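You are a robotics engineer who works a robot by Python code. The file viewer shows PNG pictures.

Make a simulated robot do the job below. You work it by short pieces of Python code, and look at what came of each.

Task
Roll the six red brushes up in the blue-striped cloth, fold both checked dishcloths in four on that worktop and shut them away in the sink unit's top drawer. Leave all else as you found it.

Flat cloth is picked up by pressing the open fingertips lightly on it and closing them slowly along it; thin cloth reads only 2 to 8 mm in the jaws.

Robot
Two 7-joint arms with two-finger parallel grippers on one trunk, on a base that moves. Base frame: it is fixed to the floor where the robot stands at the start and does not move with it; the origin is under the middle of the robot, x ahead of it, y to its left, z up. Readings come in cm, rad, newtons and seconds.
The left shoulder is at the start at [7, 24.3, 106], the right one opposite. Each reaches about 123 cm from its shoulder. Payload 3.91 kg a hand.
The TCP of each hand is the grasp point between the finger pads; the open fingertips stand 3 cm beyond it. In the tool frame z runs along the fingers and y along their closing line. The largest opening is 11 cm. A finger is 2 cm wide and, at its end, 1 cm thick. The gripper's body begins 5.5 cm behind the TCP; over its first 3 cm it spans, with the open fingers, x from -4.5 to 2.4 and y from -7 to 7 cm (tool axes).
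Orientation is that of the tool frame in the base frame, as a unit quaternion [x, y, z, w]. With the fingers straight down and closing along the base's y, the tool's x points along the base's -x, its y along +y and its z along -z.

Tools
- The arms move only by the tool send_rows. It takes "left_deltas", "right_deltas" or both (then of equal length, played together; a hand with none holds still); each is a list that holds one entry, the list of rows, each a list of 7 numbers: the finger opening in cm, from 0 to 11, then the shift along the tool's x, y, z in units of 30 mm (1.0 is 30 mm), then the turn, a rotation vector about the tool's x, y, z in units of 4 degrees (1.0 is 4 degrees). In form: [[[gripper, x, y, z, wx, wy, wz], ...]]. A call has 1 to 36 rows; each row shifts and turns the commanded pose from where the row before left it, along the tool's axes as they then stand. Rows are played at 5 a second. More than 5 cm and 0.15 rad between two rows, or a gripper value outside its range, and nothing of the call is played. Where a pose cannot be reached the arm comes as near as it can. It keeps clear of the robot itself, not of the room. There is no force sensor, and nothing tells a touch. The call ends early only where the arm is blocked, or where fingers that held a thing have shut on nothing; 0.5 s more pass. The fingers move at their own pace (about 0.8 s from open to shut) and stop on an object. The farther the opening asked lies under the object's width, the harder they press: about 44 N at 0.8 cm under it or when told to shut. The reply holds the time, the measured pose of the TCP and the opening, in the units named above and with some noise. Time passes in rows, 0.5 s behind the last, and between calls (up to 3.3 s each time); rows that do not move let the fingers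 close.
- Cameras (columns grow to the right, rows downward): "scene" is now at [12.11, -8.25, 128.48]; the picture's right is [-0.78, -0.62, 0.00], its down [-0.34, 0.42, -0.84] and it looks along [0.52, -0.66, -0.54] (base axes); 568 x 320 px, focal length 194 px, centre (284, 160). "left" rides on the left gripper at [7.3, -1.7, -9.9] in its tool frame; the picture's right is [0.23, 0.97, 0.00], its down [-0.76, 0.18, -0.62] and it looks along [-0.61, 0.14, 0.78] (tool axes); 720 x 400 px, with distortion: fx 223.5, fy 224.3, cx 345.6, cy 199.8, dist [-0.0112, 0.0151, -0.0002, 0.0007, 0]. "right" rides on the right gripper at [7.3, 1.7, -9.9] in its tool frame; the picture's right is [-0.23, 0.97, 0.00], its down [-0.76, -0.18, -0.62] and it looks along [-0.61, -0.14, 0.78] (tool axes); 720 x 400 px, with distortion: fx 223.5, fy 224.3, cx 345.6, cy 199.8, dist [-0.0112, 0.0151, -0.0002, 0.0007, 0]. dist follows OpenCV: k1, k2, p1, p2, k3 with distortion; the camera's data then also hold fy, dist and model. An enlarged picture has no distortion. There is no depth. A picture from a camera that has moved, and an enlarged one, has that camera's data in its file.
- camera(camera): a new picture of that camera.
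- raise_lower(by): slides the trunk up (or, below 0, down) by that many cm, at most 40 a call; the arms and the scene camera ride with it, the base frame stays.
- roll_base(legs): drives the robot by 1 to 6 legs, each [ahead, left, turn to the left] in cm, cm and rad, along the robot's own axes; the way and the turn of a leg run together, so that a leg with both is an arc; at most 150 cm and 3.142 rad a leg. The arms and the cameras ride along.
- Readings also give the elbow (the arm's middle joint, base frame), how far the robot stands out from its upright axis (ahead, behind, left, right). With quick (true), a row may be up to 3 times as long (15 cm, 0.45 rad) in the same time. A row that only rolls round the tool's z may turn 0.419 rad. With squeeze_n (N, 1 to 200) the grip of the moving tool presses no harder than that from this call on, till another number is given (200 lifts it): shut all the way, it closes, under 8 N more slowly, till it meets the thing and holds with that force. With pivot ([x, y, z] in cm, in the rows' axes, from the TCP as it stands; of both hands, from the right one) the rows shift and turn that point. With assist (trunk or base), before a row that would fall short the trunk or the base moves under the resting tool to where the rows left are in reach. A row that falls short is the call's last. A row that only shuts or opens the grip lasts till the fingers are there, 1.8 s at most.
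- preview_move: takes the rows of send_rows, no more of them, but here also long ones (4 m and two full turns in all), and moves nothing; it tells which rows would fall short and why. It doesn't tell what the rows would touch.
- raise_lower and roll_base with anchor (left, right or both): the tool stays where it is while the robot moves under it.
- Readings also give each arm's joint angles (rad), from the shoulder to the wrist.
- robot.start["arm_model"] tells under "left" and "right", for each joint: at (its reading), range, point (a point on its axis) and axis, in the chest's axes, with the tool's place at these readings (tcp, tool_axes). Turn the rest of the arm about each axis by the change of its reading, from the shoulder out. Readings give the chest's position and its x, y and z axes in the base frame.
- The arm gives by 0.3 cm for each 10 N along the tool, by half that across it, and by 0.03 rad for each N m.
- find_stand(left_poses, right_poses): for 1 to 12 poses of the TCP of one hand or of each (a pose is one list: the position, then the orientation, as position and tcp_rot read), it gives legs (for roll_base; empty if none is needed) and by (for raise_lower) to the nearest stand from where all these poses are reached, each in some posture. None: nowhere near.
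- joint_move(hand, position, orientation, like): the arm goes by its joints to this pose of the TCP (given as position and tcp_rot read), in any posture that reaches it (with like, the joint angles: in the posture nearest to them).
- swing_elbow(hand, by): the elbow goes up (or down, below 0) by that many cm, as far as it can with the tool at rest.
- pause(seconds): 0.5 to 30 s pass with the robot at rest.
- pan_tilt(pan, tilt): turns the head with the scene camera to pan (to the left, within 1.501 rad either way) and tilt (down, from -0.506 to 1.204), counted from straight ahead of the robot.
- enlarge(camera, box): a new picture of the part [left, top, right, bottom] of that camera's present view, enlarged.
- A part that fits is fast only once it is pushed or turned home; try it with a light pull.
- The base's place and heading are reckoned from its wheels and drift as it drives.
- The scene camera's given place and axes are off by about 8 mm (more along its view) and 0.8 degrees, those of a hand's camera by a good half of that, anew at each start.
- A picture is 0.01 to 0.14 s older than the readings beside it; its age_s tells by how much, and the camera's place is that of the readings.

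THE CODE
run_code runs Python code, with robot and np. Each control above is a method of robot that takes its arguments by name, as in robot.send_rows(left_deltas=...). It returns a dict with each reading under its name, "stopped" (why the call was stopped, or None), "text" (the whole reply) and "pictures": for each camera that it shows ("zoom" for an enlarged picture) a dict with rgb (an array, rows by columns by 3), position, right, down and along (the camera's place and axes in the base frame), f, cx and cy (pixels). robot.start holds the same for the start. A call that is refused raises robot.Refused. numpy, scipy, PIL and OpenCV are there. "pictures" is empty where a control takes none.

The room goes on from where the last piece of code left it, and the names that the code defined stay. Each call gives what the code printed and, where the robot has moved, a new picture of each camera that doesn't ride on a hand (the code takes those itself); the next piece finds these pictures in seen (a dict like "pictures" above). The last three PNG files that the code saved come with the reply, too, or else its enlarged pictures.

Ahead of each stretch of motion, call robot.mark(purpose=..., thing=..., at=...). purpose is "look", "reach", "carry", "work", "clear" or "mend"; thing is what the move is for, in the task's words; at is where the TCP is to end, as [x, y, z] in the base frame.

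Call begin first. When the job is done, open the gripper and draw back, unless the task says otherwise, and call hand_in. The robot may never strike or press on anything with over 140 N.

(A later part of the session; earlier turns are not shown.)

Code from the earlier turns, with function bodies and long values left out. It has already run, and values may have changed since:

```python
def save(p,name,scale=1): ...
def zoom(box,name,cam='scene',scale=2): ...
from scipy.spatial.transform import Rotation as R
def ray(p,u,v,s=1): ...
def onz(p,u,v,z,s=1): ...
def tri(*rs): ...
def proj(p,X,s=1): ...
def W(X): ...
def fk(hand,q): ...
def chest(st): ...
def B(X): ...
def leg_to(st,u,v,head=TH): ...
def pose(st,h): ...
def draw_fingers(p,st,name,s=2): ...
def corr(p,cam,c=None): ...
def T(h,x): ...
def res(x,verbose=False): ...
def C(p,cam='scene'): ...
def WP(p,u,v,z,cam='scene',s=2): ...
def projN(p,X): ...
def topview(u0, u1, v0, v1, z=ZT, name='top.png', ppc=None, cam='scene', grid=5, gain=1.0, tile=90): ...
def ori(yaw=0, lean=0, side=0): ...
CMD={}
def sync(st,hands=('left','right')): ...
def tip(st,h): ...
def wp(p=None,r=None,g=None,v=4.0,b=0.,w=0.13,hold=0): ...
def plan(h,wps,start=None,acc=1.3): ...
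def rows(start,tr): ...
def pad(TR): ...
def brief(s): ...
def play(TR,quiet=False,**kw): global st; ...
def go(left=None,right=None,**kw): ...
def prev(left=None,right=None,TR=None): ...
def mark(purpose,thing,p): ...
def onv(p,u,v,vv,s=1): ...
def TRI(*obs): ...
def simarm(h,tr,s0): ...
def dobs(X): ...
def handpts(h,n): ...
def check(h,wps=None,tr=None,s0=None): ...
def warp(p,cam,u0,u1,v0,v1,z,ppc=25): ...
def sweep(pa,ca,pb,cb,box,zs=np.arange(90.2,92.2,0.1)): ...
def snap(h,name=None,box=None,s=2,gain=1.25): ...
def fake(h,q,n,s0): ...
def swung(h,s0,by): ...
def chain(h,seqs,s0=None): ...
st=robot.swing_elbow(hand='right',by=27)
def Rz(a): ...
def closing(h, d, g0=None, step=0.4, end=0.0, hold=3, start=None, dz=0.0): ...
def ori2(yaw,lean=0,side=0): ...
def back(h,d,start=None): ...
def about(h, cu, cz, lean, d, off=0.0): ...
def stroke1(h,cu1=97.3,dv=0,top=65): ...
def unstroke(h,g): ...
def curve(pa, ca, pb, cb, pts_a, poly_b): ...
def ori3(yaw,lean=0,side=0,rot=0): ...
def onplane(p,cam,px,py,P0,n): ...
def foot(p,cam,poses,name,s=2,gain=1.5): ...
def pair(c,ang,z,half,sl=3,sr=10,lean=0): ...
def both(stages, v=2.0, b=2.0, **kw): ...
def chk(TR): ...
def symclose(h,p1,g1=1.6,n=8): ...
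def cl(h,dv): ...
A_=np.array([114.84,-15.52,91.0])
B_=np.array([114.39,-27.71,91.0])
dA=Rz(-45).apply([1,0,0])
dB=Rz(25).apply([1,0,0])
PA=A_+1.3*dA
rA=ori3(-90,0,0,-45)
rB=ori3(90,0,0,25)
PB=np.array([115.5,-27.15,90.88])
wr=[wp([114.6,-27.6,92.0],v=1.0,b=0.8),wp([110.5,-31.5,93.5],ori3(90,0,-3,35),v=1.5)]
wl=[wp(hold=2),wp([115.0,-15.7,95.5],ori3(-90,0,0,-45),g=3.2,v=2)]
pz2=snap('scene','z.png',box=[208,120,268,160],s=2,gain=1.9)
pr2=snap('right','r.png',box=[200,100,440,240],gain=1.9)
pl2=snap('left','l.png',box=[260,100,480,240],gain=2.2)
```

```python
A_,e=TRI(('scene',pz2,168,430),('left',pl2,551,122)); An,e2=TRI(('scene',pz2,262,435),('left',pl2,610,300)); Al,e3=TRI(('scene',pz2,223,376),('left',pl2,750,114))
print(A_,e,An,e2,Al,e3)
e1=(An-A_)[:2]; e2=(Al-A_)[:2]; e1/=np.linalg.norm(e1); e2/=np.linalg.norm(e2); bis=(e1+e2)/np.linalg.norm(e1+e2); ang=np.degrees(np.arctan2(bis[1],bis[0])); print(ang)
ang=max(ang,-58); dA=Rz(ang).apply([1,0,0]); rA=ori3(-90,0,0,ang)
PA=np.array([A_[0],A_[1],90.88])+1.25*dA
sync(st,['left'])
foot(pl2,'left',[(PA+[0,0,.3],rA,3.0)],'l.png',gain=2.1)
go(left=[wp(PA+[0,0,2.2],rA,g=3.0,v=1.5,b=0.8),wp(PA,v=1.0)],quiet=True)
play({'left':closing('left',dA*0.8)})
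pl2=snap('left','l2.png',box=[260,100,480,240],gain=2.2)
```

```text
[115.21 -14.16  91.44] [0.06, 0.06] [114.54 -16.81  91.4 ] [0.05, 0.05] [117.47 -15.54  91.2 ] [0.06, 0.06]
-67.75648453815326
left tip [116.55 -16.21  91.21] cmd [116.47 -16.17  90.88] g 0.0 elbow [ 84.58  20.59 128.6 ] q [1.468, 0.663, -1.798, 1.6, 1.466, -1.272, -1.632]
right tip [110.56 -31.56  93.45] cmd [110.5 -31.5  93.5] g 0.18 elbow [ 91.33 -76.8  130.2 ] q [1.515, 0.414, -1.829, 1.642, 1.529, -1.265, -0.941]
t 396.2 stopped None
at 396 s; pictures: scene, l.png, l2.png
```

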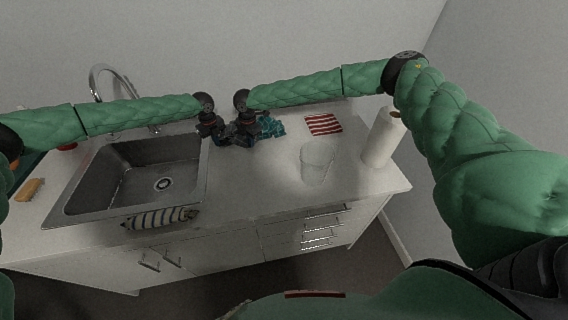

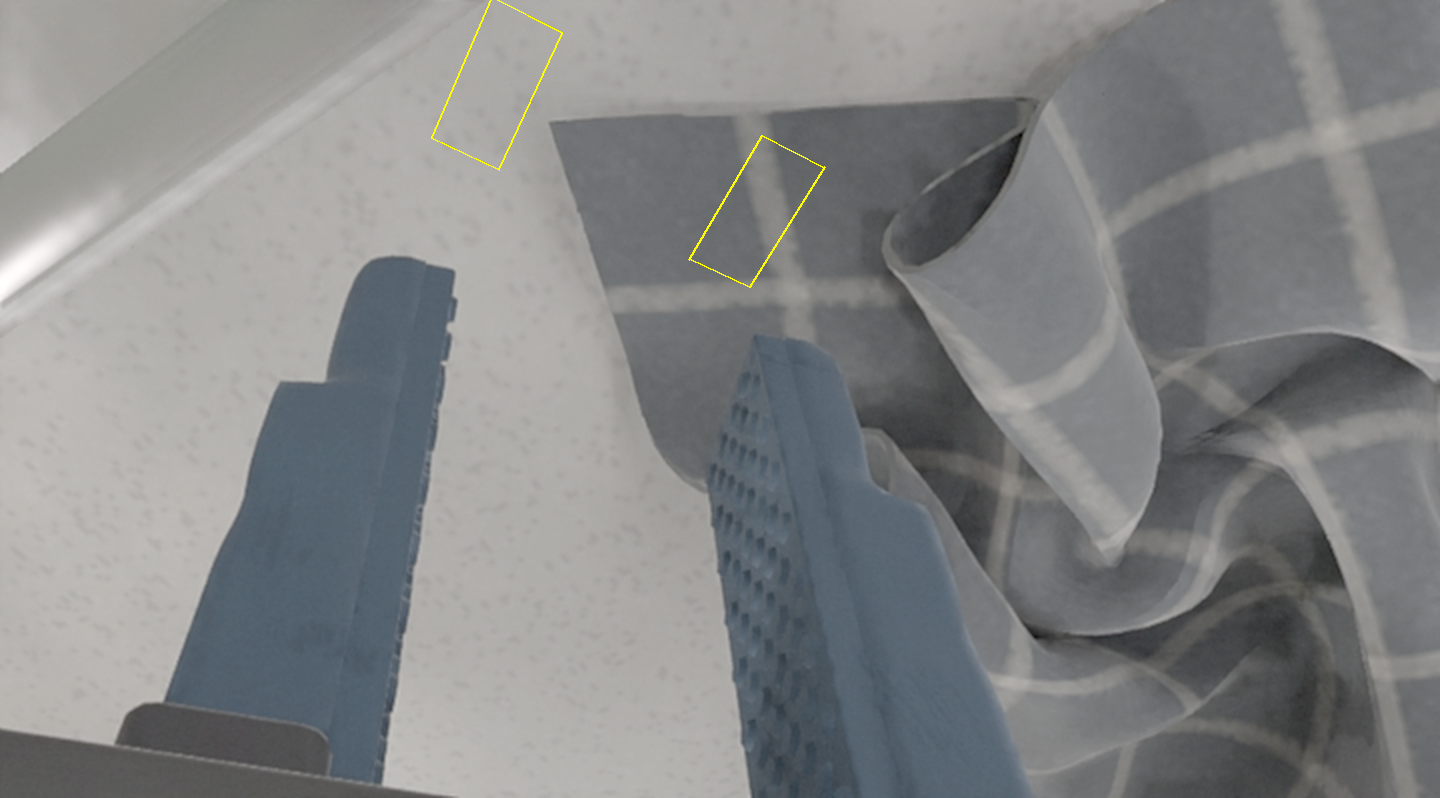

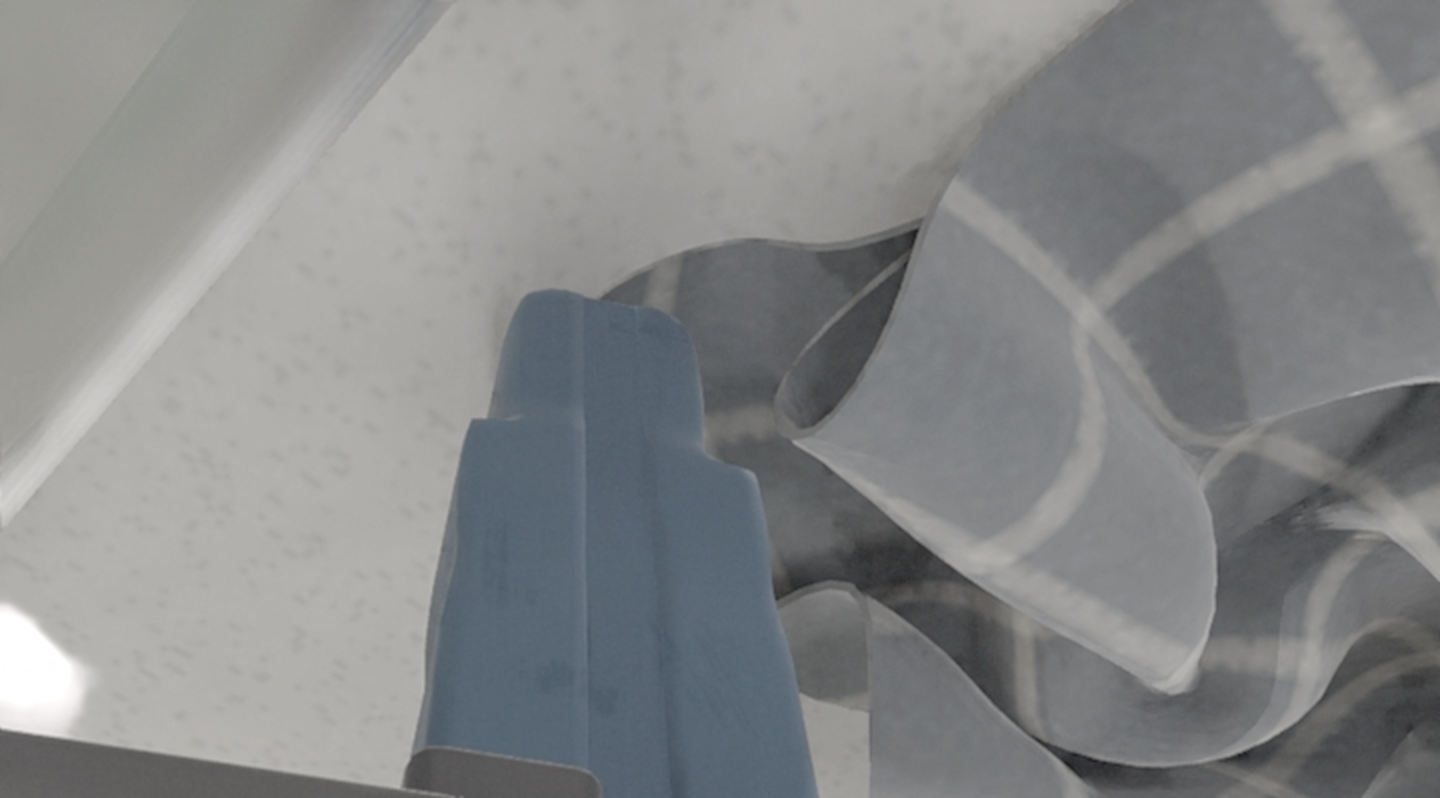

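```python
mark('mend','grey checked dishcloth',PA)
go(left=[wp(CMD['left']['p']+[0,0,0.8],v=0.8,b=0.3),wp(CMD['left']['p']+[-0.3,0.3,2.4],g=3.6,v=1.0,hold=1)])
pz2=snap('scene','z.png',box=[208,126,248,152],s=2,gain=1.9)
pl2=snap('left','l.png',box=[260,100,480,240],gain=2.2)
```

```text
left tip [116.17 -15.96  93.22] cmd [116.17 -15.87  93.28] g 3.61 elbow [ 84.15  21.38 129.5 ] q [1.485, 0.681, -1.784, 1.628, 1.475, -1.297, -1.625]
right tip [110.57 -31.55  93.45] cmd [110.5 -31.5  93.5] g 0.18 elbow [ 91.37 -76.89 130.2 ] q [1.515, 0.415, -1.829, 1.644, 1.529, -1.265, -0.939]
t 397.5 stopped None
at 398 s; pictures: scene, z.png, l.png
```

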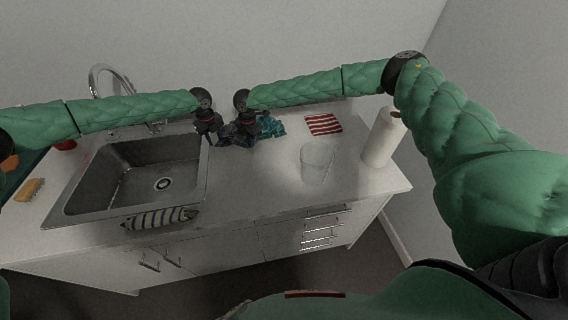

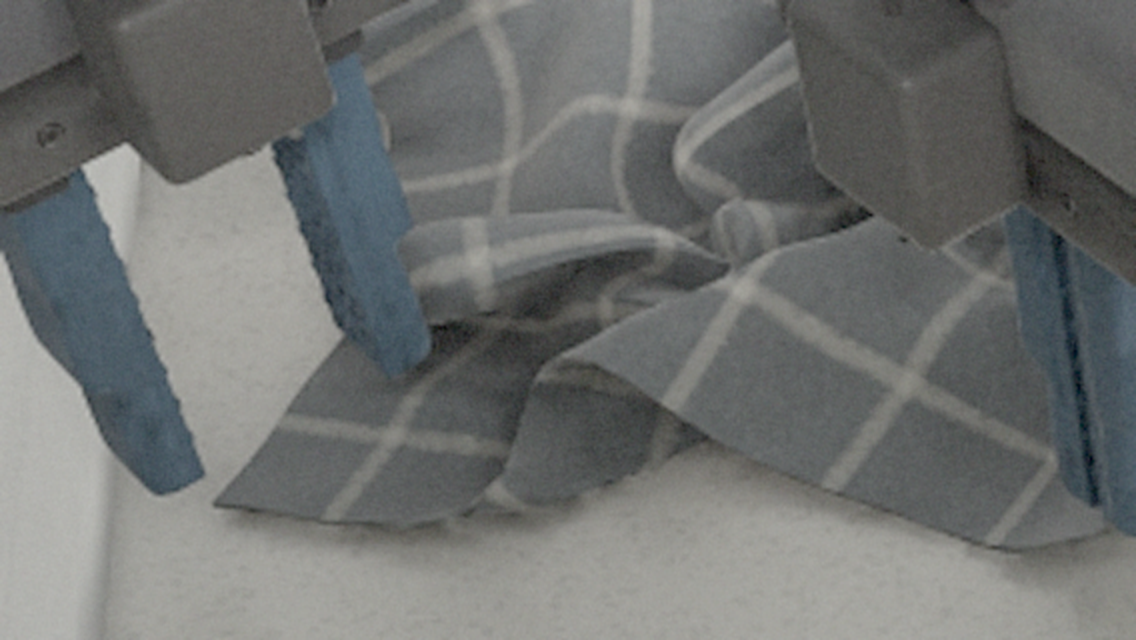

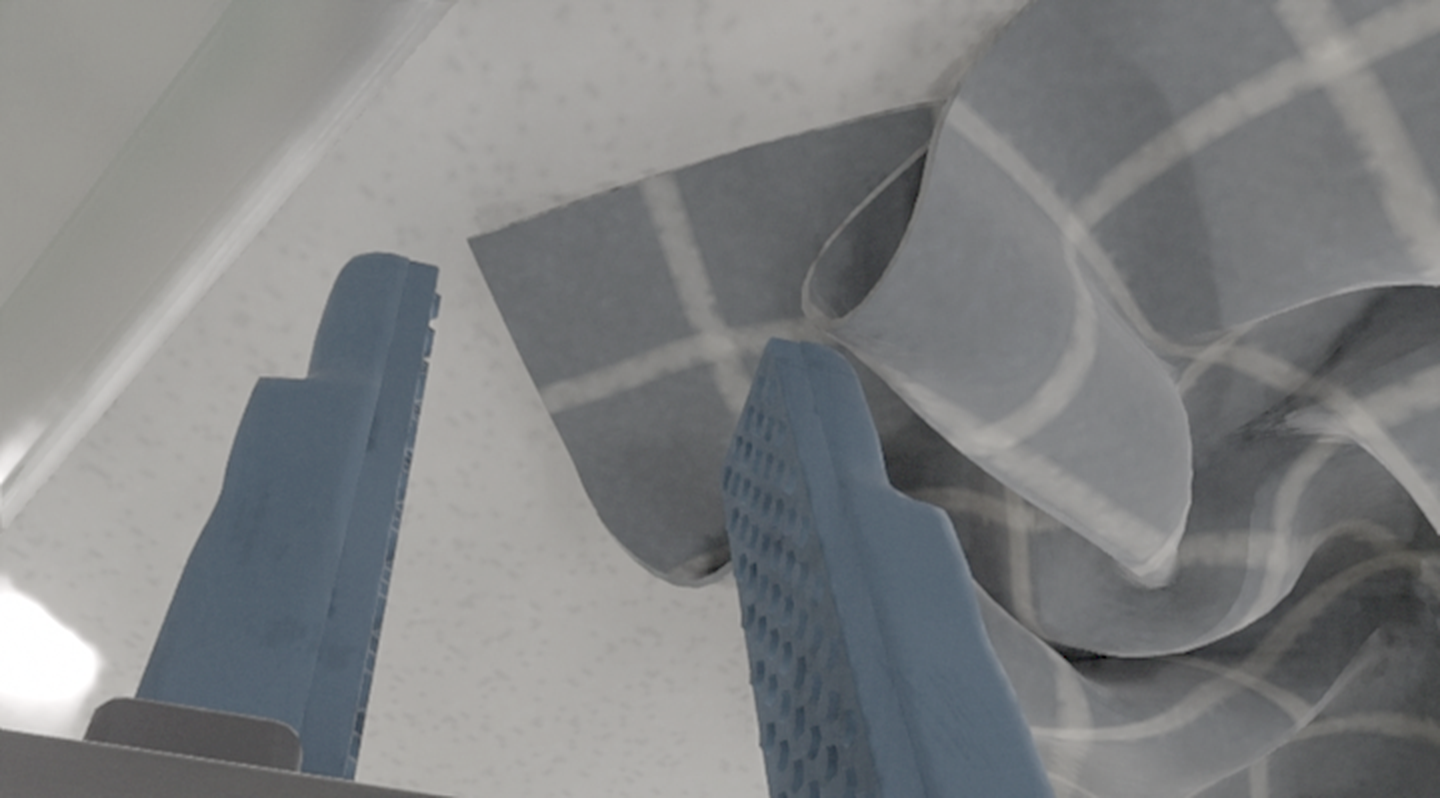

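```python
A_,e=TRI(('scene',pz2,215,505),('left',pl2,468,239)); An,e2=TRI(('scene',pz2,331,519),('left',pl2,546,400)); Al,e3=TRI(('scene',pz2,281,421),('left',pl2,657,177))
print(A_,e,An,e2,Al,e3)
e1=(An-A_)[:2]; e2=(Al-A_)[:2]; e1/=np.linalg.norm(e1); e2/=np.linalg.norm(e2); bis=(e1+e2)/np.linalg.norm(e1+e2); ang=np.degrees(np.arctan2(bis[1],bis[0])); print(ang)
ang=-64; dA=Rz(ang).apply([1,0,0]); rA=ori3(-90,0,0,ang)
PA=np.array([A_[0],A_[1],90.85])+2.25*dA
foot(pl2,'left',[(PA+[0,0,.3],rA,3.0)],'l.png',gain=2.1)
sync(st,['left'])
go(left=[wp(PA+[0,0,1.6],rA,g=3.0,v=1.0,b=0.6),wp(PA,v=0.8)])
pl3=snap('left','l1.png',box=[260,100,480,240],gain=2.2)
play({'left':closing('left',dA*0.5,step=0.3)})
pl2=snap('left','l2.png',box=[260,100,480,240],gain=2.2)
```

```text
[115.52 -14.39  91.27] [0.05, 0.05] [114.61 -16.59  91.4 ] [0.06, 0.06] [117.67 -15.48  91.22] [0.05, 0.05]
-69.80527010317053
left tip [116.55 -16.39  91.21] cmd [116.51 -16.41  90.85] g 2.99 elbow [ 84.7   20.31 128.7 ] q [1.466, 0.658, -1.798, 1.593, 1.47, -1.278, -1.726]
right tip [110.53 -31.57  93.49] cmd [110.5 -31.5  93.5] g 0.18 elbow [ 91.37 -76.89 130.3 ] q [1.513, 0.415, -1.831, 1.642, 1.527, -1.264, -0.939]
t 398.8 stopped None
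left tip [116.88 -17.    91.21] cmd [116.82 -17.04  90.85] g 0.11 elbow [ 85.19  19.65 128.6 ] q [1.466, 0.642, -1.796, 1.581, 1.47, -1.285, -1.73]
right tip [110.56 -31.55  93.46] cmd [110.5 -31.5  93.5] g 0.18 elbow [ 91.42 -76.76 130.3 ] q [1.513, 0.414, -1.831, 1.641, 1.529, -1.264, -0.941]
t 402.0 stopped None
at 402 s; pictures: scene, l.png, l1.png, l2.png
```

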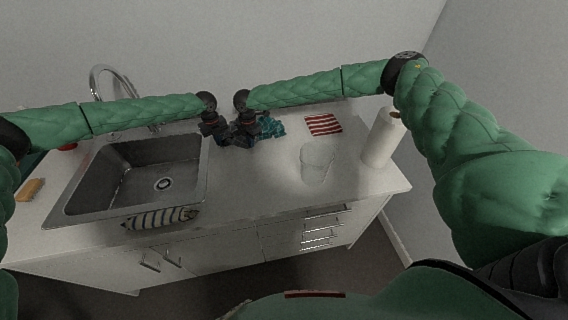

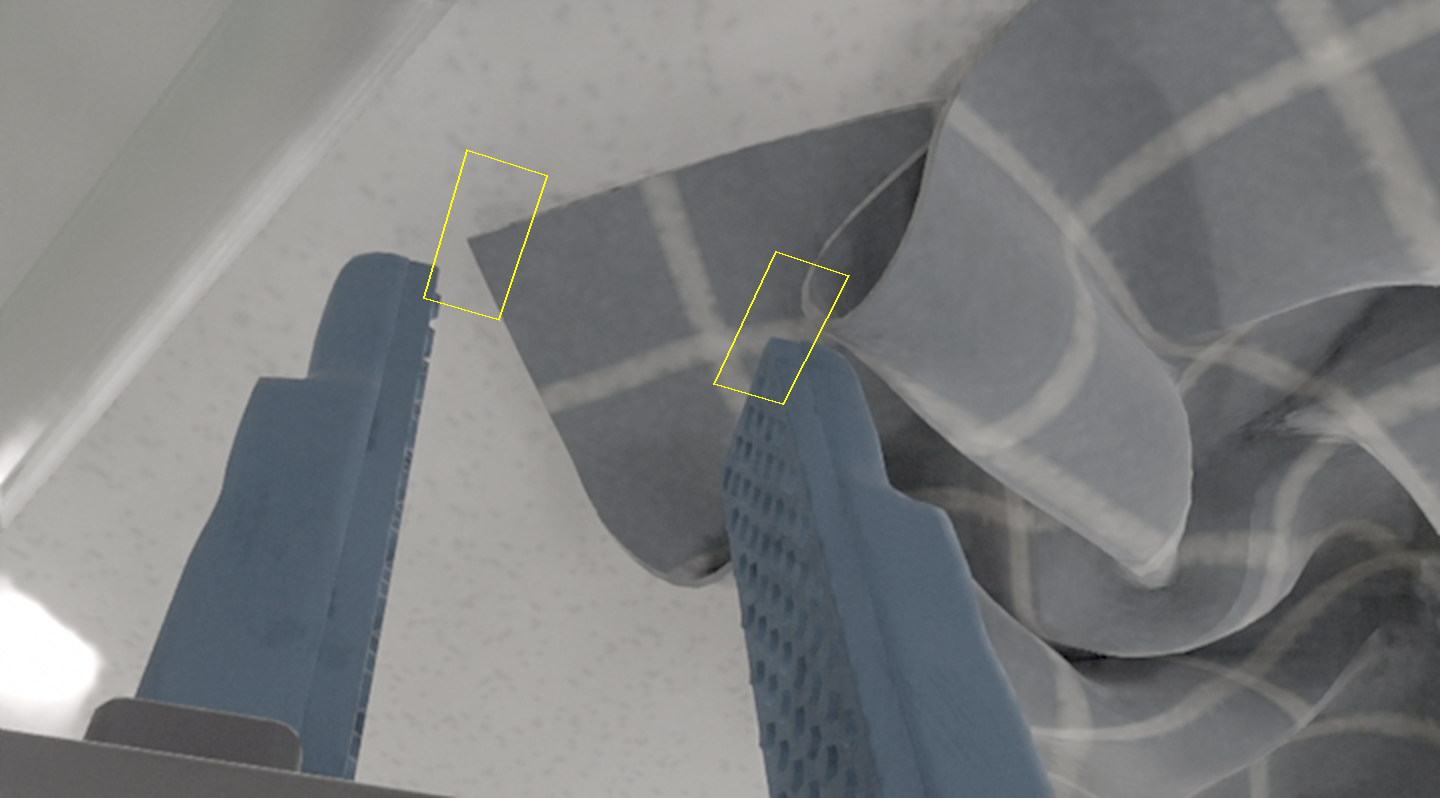

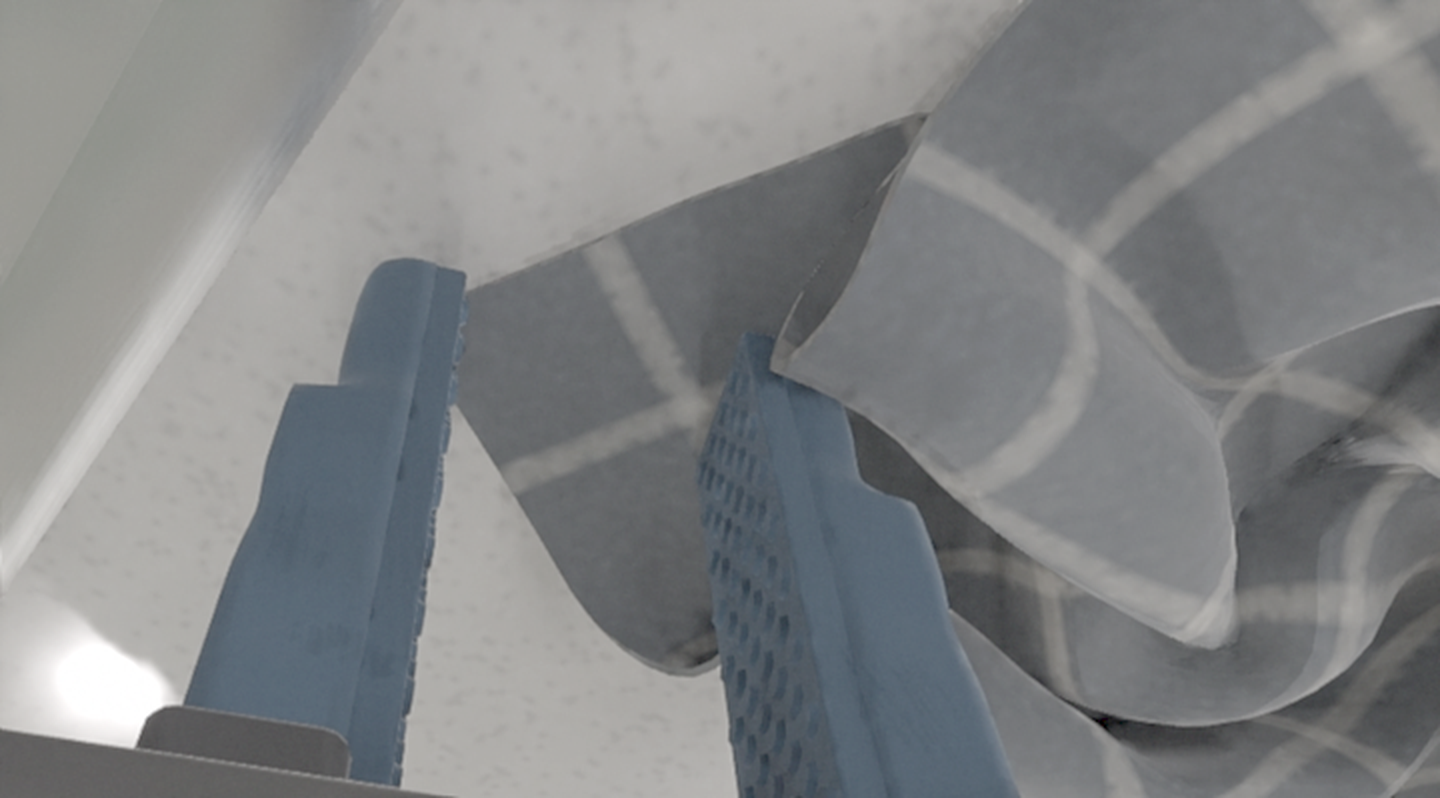

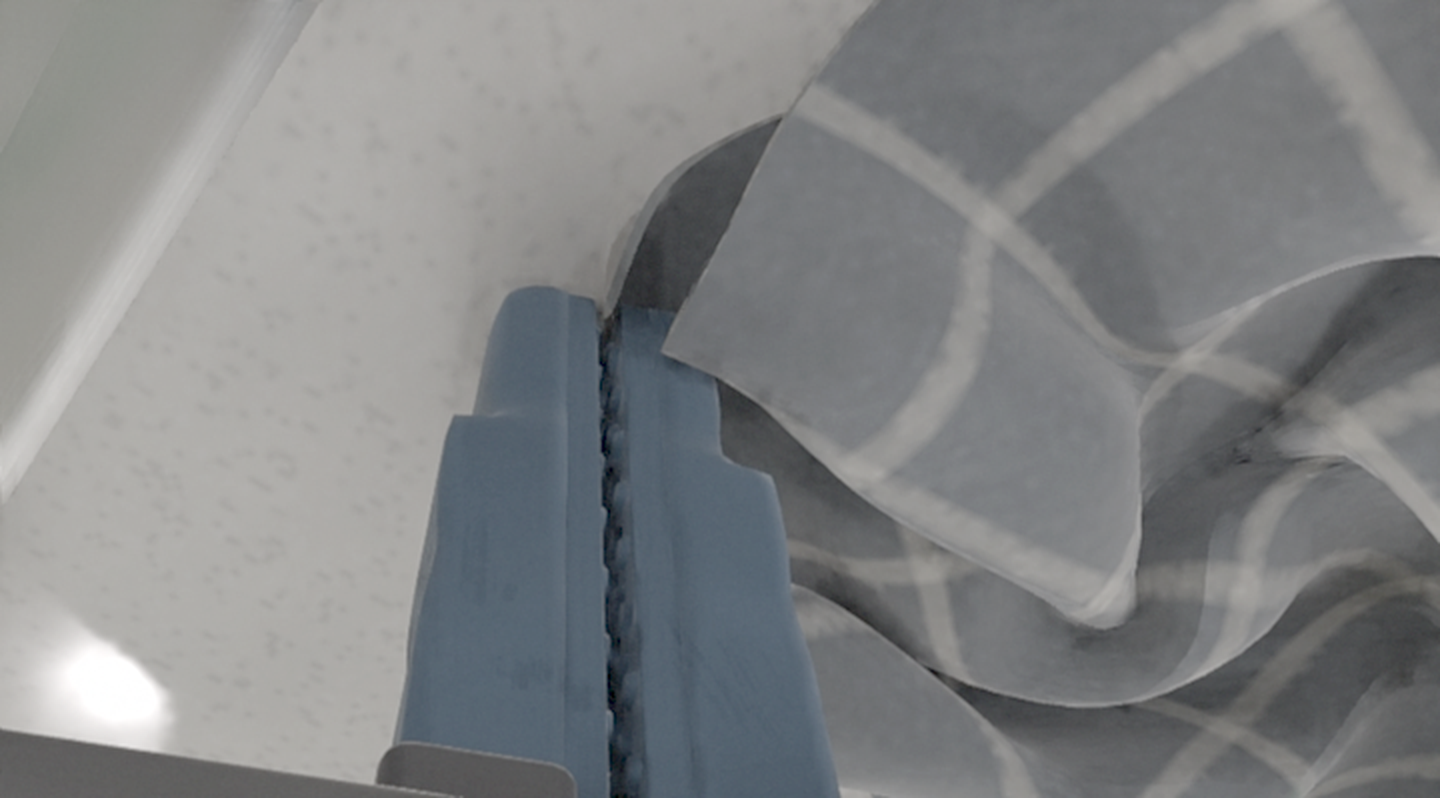

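```python
def pair2(c,z,half,rl=-45,rr=45,lean=0,ang=0,sl=0,sr=0):
    e=Rz(ang).apply([0,1,0]); c=np.array([c[0],c[1],z],float); T=Rz(ang)*R.from_euler('y',-lean,degrees=True)
    return (c+e*half,T*R.from_euler('x',-sl,degrees=True)*ori3(-90,0,0,rl)),(c-e*half,T*R.from_euler('x',-sr,degrees=True)*ori3(90,0,0,rr))
TR=both([((np.array([114.5,-15.5,93.5]),ori3(-90,0,0,-58)),(np.array([110.5,-32.0,94.5]),ori3(90,0,0,38))),
         pair2((109.5,-24.5),100,8.8,-50,42),pair2((107,-26.5),117,9.0)],v=2.5,b=3)
chk(TR)
mark('work','grey checked dishcloth',[107,-26.5,117])
play(TR)
pz=snap('scene','z.png',box=[190,75,300,165],s=2,gain=1.9)
pr=snap('right','r.png',gain=1.7)
pl=snap('left','l.png',gain=1.9)
```

```text
left 14 rows; end elbow [ 81.35  25.99 140.02] q [ 1.73  0.78 -1.67  1.91  1.68 -1.55 -1.24] maxerr 0.0001 {}
right 14 rows; end elbow [ 88.89 -81.94 143.26] q [ 1.77  0.53 -1.71  1.83  1.72 -1.49 -1.07] maxerr 0.0001 {'arm-roll': 7.2}
left tip [107.04 -17.66 117.  ] cmd [107.  -17.5 117. ] g 0.18 elbow [ 80.58  25.53 140.4 ] q [1.735, 0.78, -1.665, 1.915, 1.674, -1.55, -1.234]
right tip [106.92 -35.49 117.  ] cmd [107.  -35.5 117. ] g 0.18 elbow [ 88.29 -82.51 143.  ] q [1.766, 0.529, -1.702, 1.834, 1.714, -1.497, -1.063]
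t 405.8 stopped None
at 407 s; pictures: scene, z.png, r.png, l.png
```

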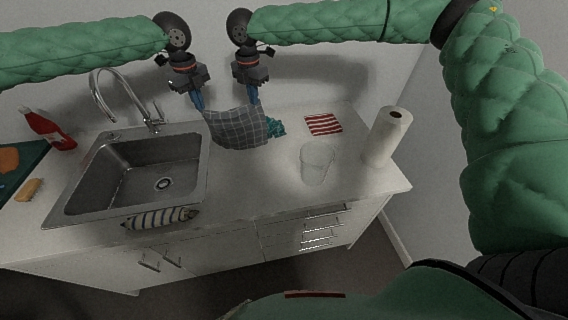

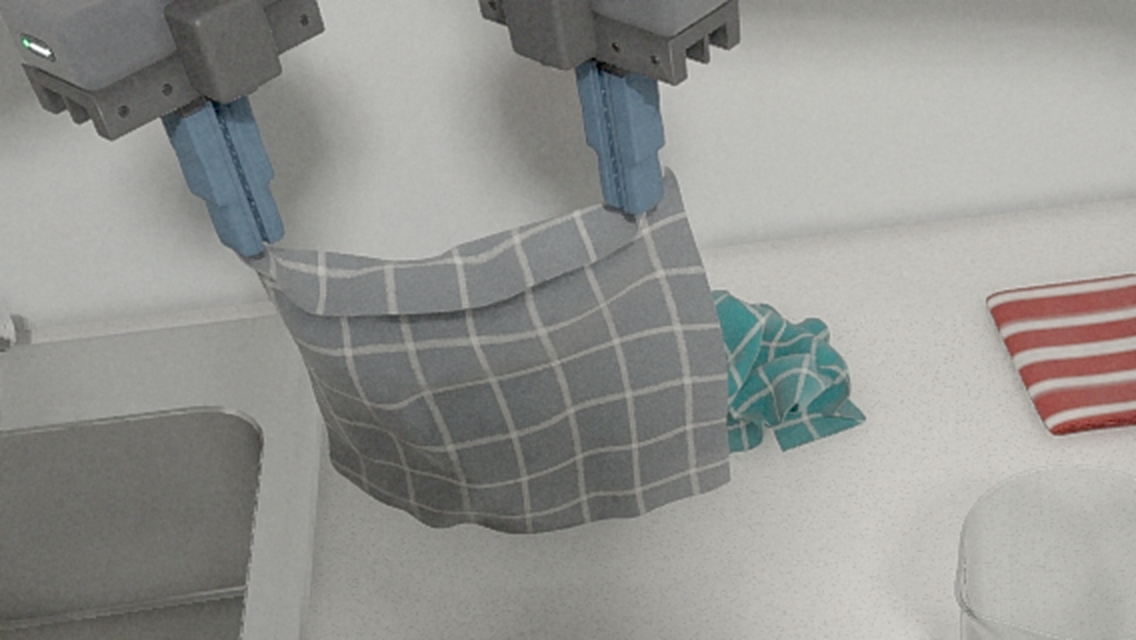

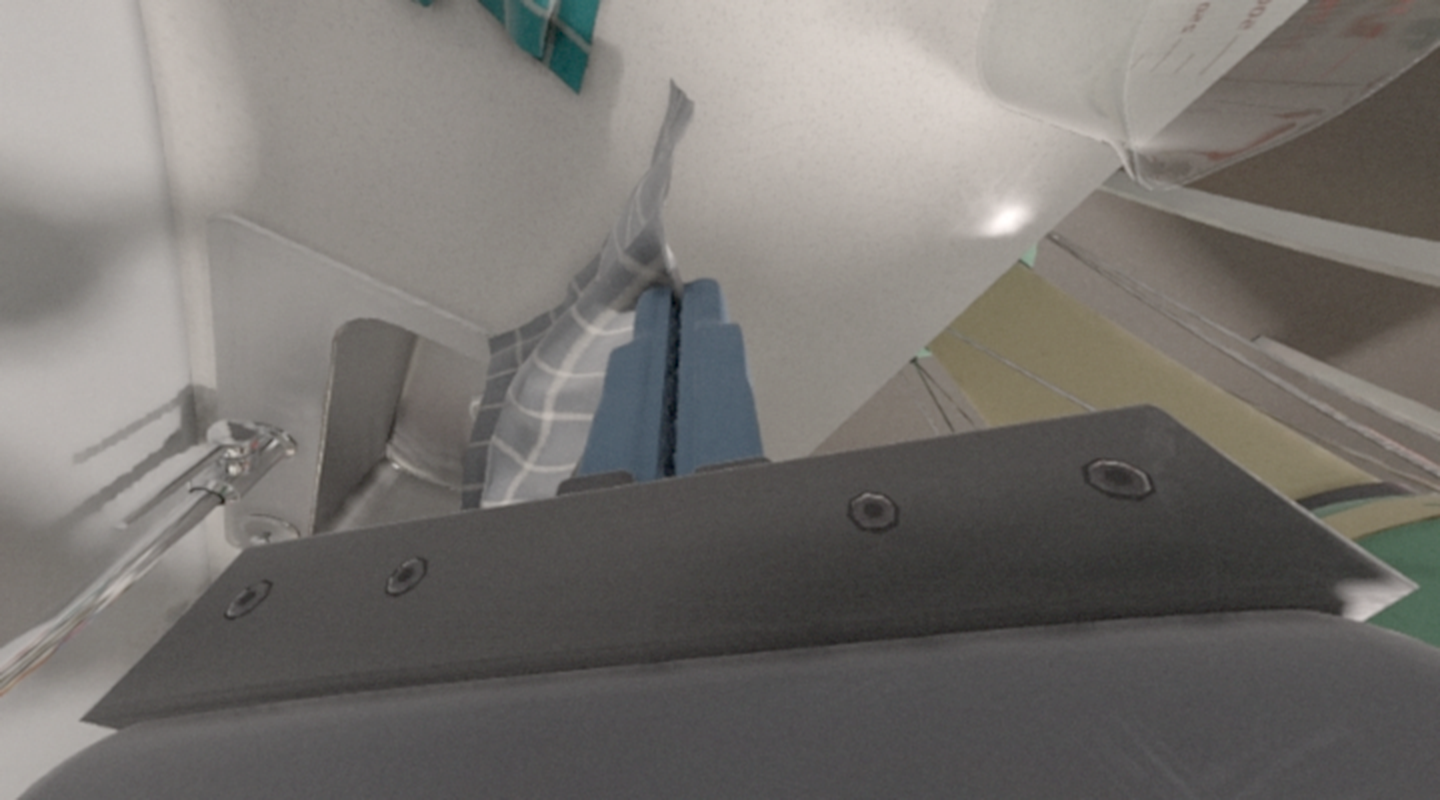

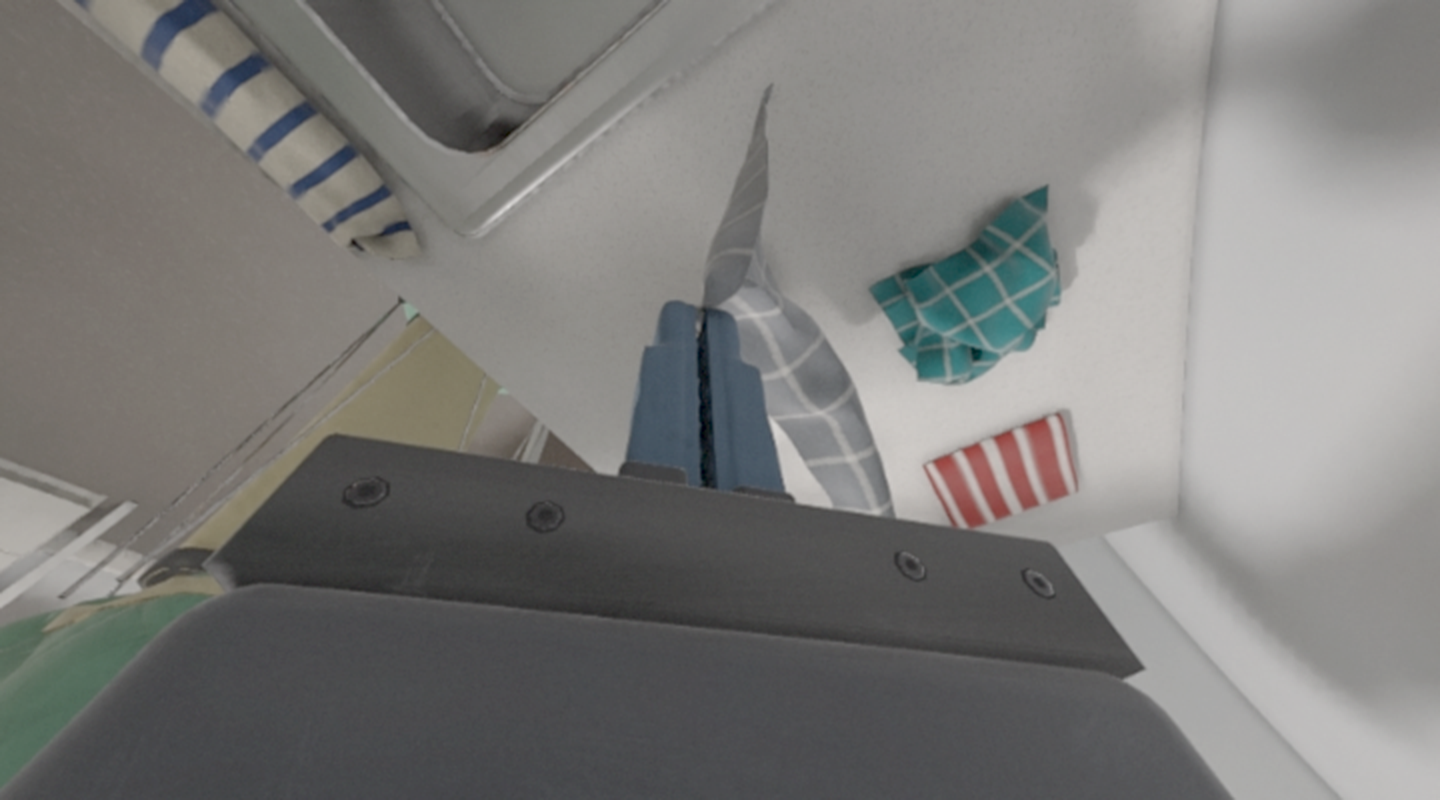

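```python
Cc=TRI(('scene',pz,730,482),('right',pr,672,80)); Dd=TRI(('scene',pz,333,468),('left',pl,772,85)); print(Cc,Dd)
pz=snap('scene','z.png',box=[196,100,276,156],s=2,gain=1.9)
pr=snap('right','r.png',box=[200,30,420,260],gain=1.7)
pl=snap('left','l.png',box=[300,30,520,260],gain=1.9)
```

```text
(array([110.25, -38.89,  94.22]), [0.13, 0.13]) (array([113.77, -15.39,  96.54]), [0.3, 0.3])
at 408 s; pictures: z.png, r.png, l.png
```

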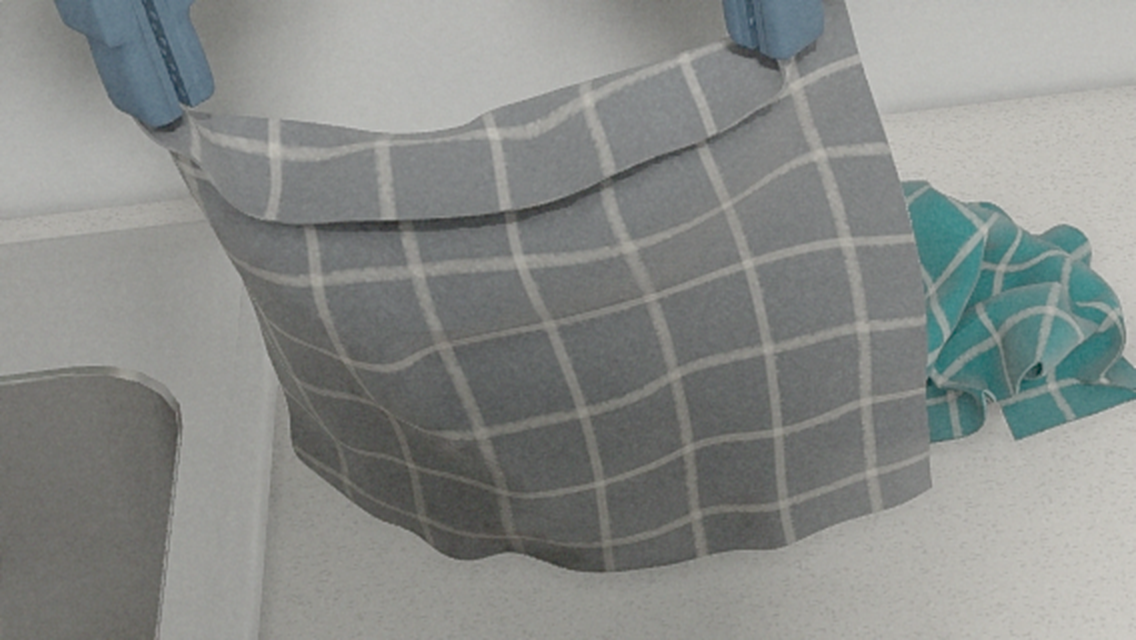

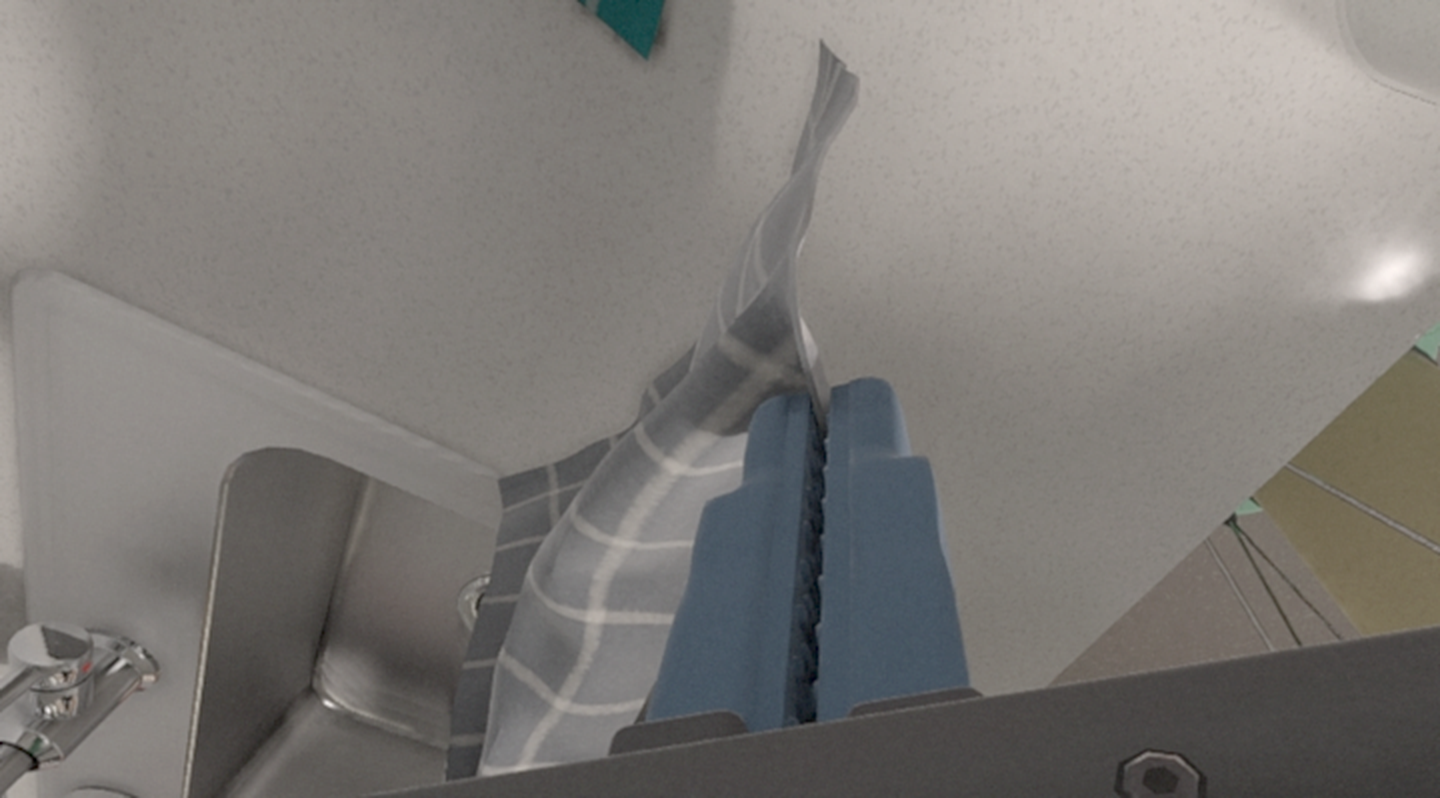

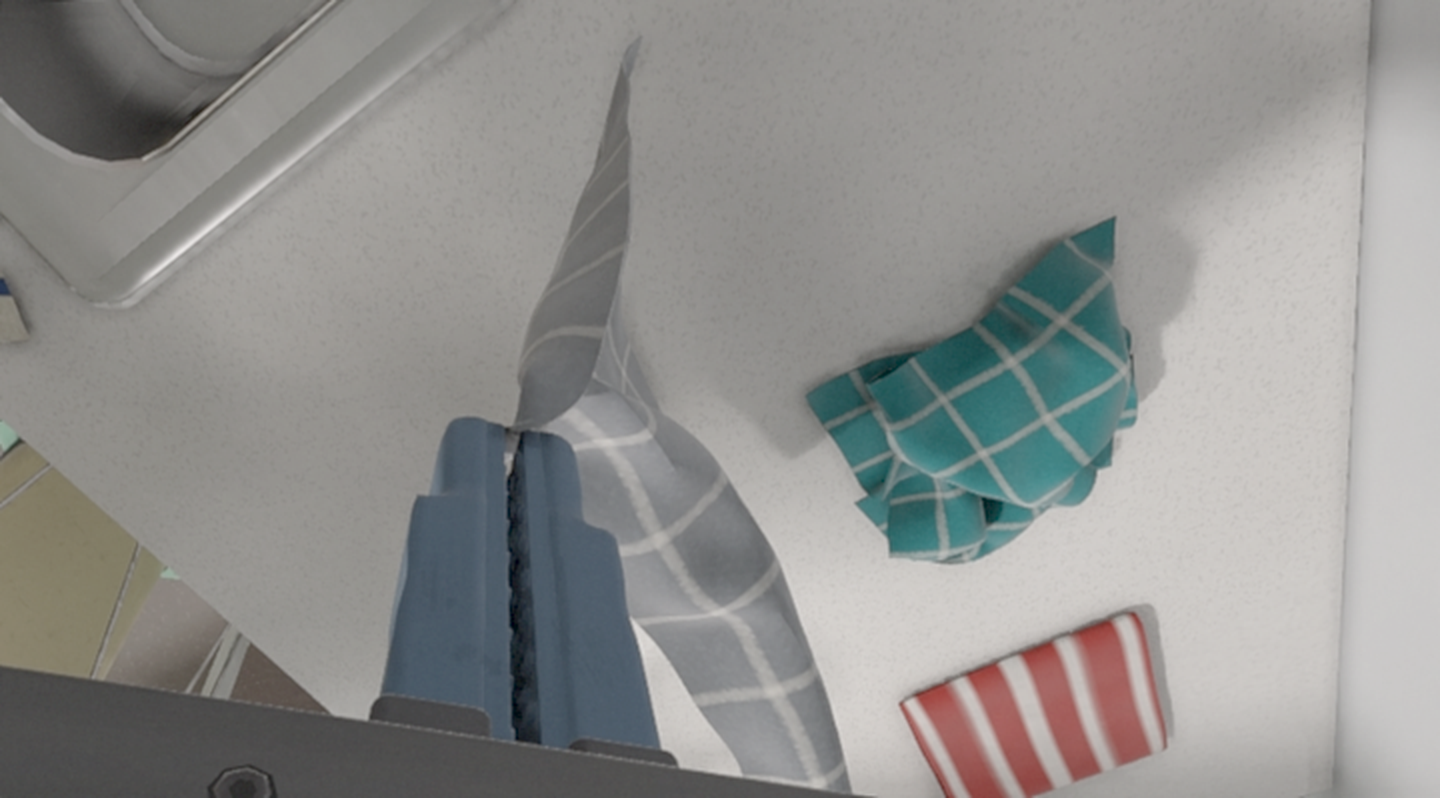

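```python
cg=-27.6; HG=10.55
TR=both([pair2((93,cg),117,HG,lean=-10),pair2((80.5,cg),115.5,HG,lean=-20)],v=2.6,b=4); chk(TR)
mark('work','grey checked dishcloth',[101,cg,99])
play(TR)
pz=snap('scene','z.png',box=[170,110,320,230],s=2,gain=1.9)
pr=snap('right','r.png',gain=1.7)
pl=snap('left','l.png',gain=1.9)
```

```text
left 13 rows; end elbow [ 75.45  31.94 138.42] q [ 1.72  0.93 -1.66  2.35  1.99 -1.59 -0.95] maxerr 0.0001 {}
right 13 rows; end elbow [ 86.   -87.63 140.87] q [ 1.73  0.65 -1.67  2.27  2.01 -1.47 -0.77] maxerr 0.0001 {}
left tip [ 80.49 -17.27 115.57] cmd [ 80.5  -17.05 115.5 ] g 0.18 elbow [ 75.    31.11 139.1 ] q [1.723, 0.927, -1.676, 2.346, 1.984, -1.581, -0.953]
right tip [ 80.4  -38.28 115.4 ] cmd [ 80.5  -38.15 115.5 ] g 0.18 elbow [ 85.43 -88.14 141.  ] q [1.733, 0.649, -1.684, 2.274, 2.002, -1.471, -0.771]
t 411.1 stopped None
at 412 s; pictures: scene, z.png, r.png, l.png
```

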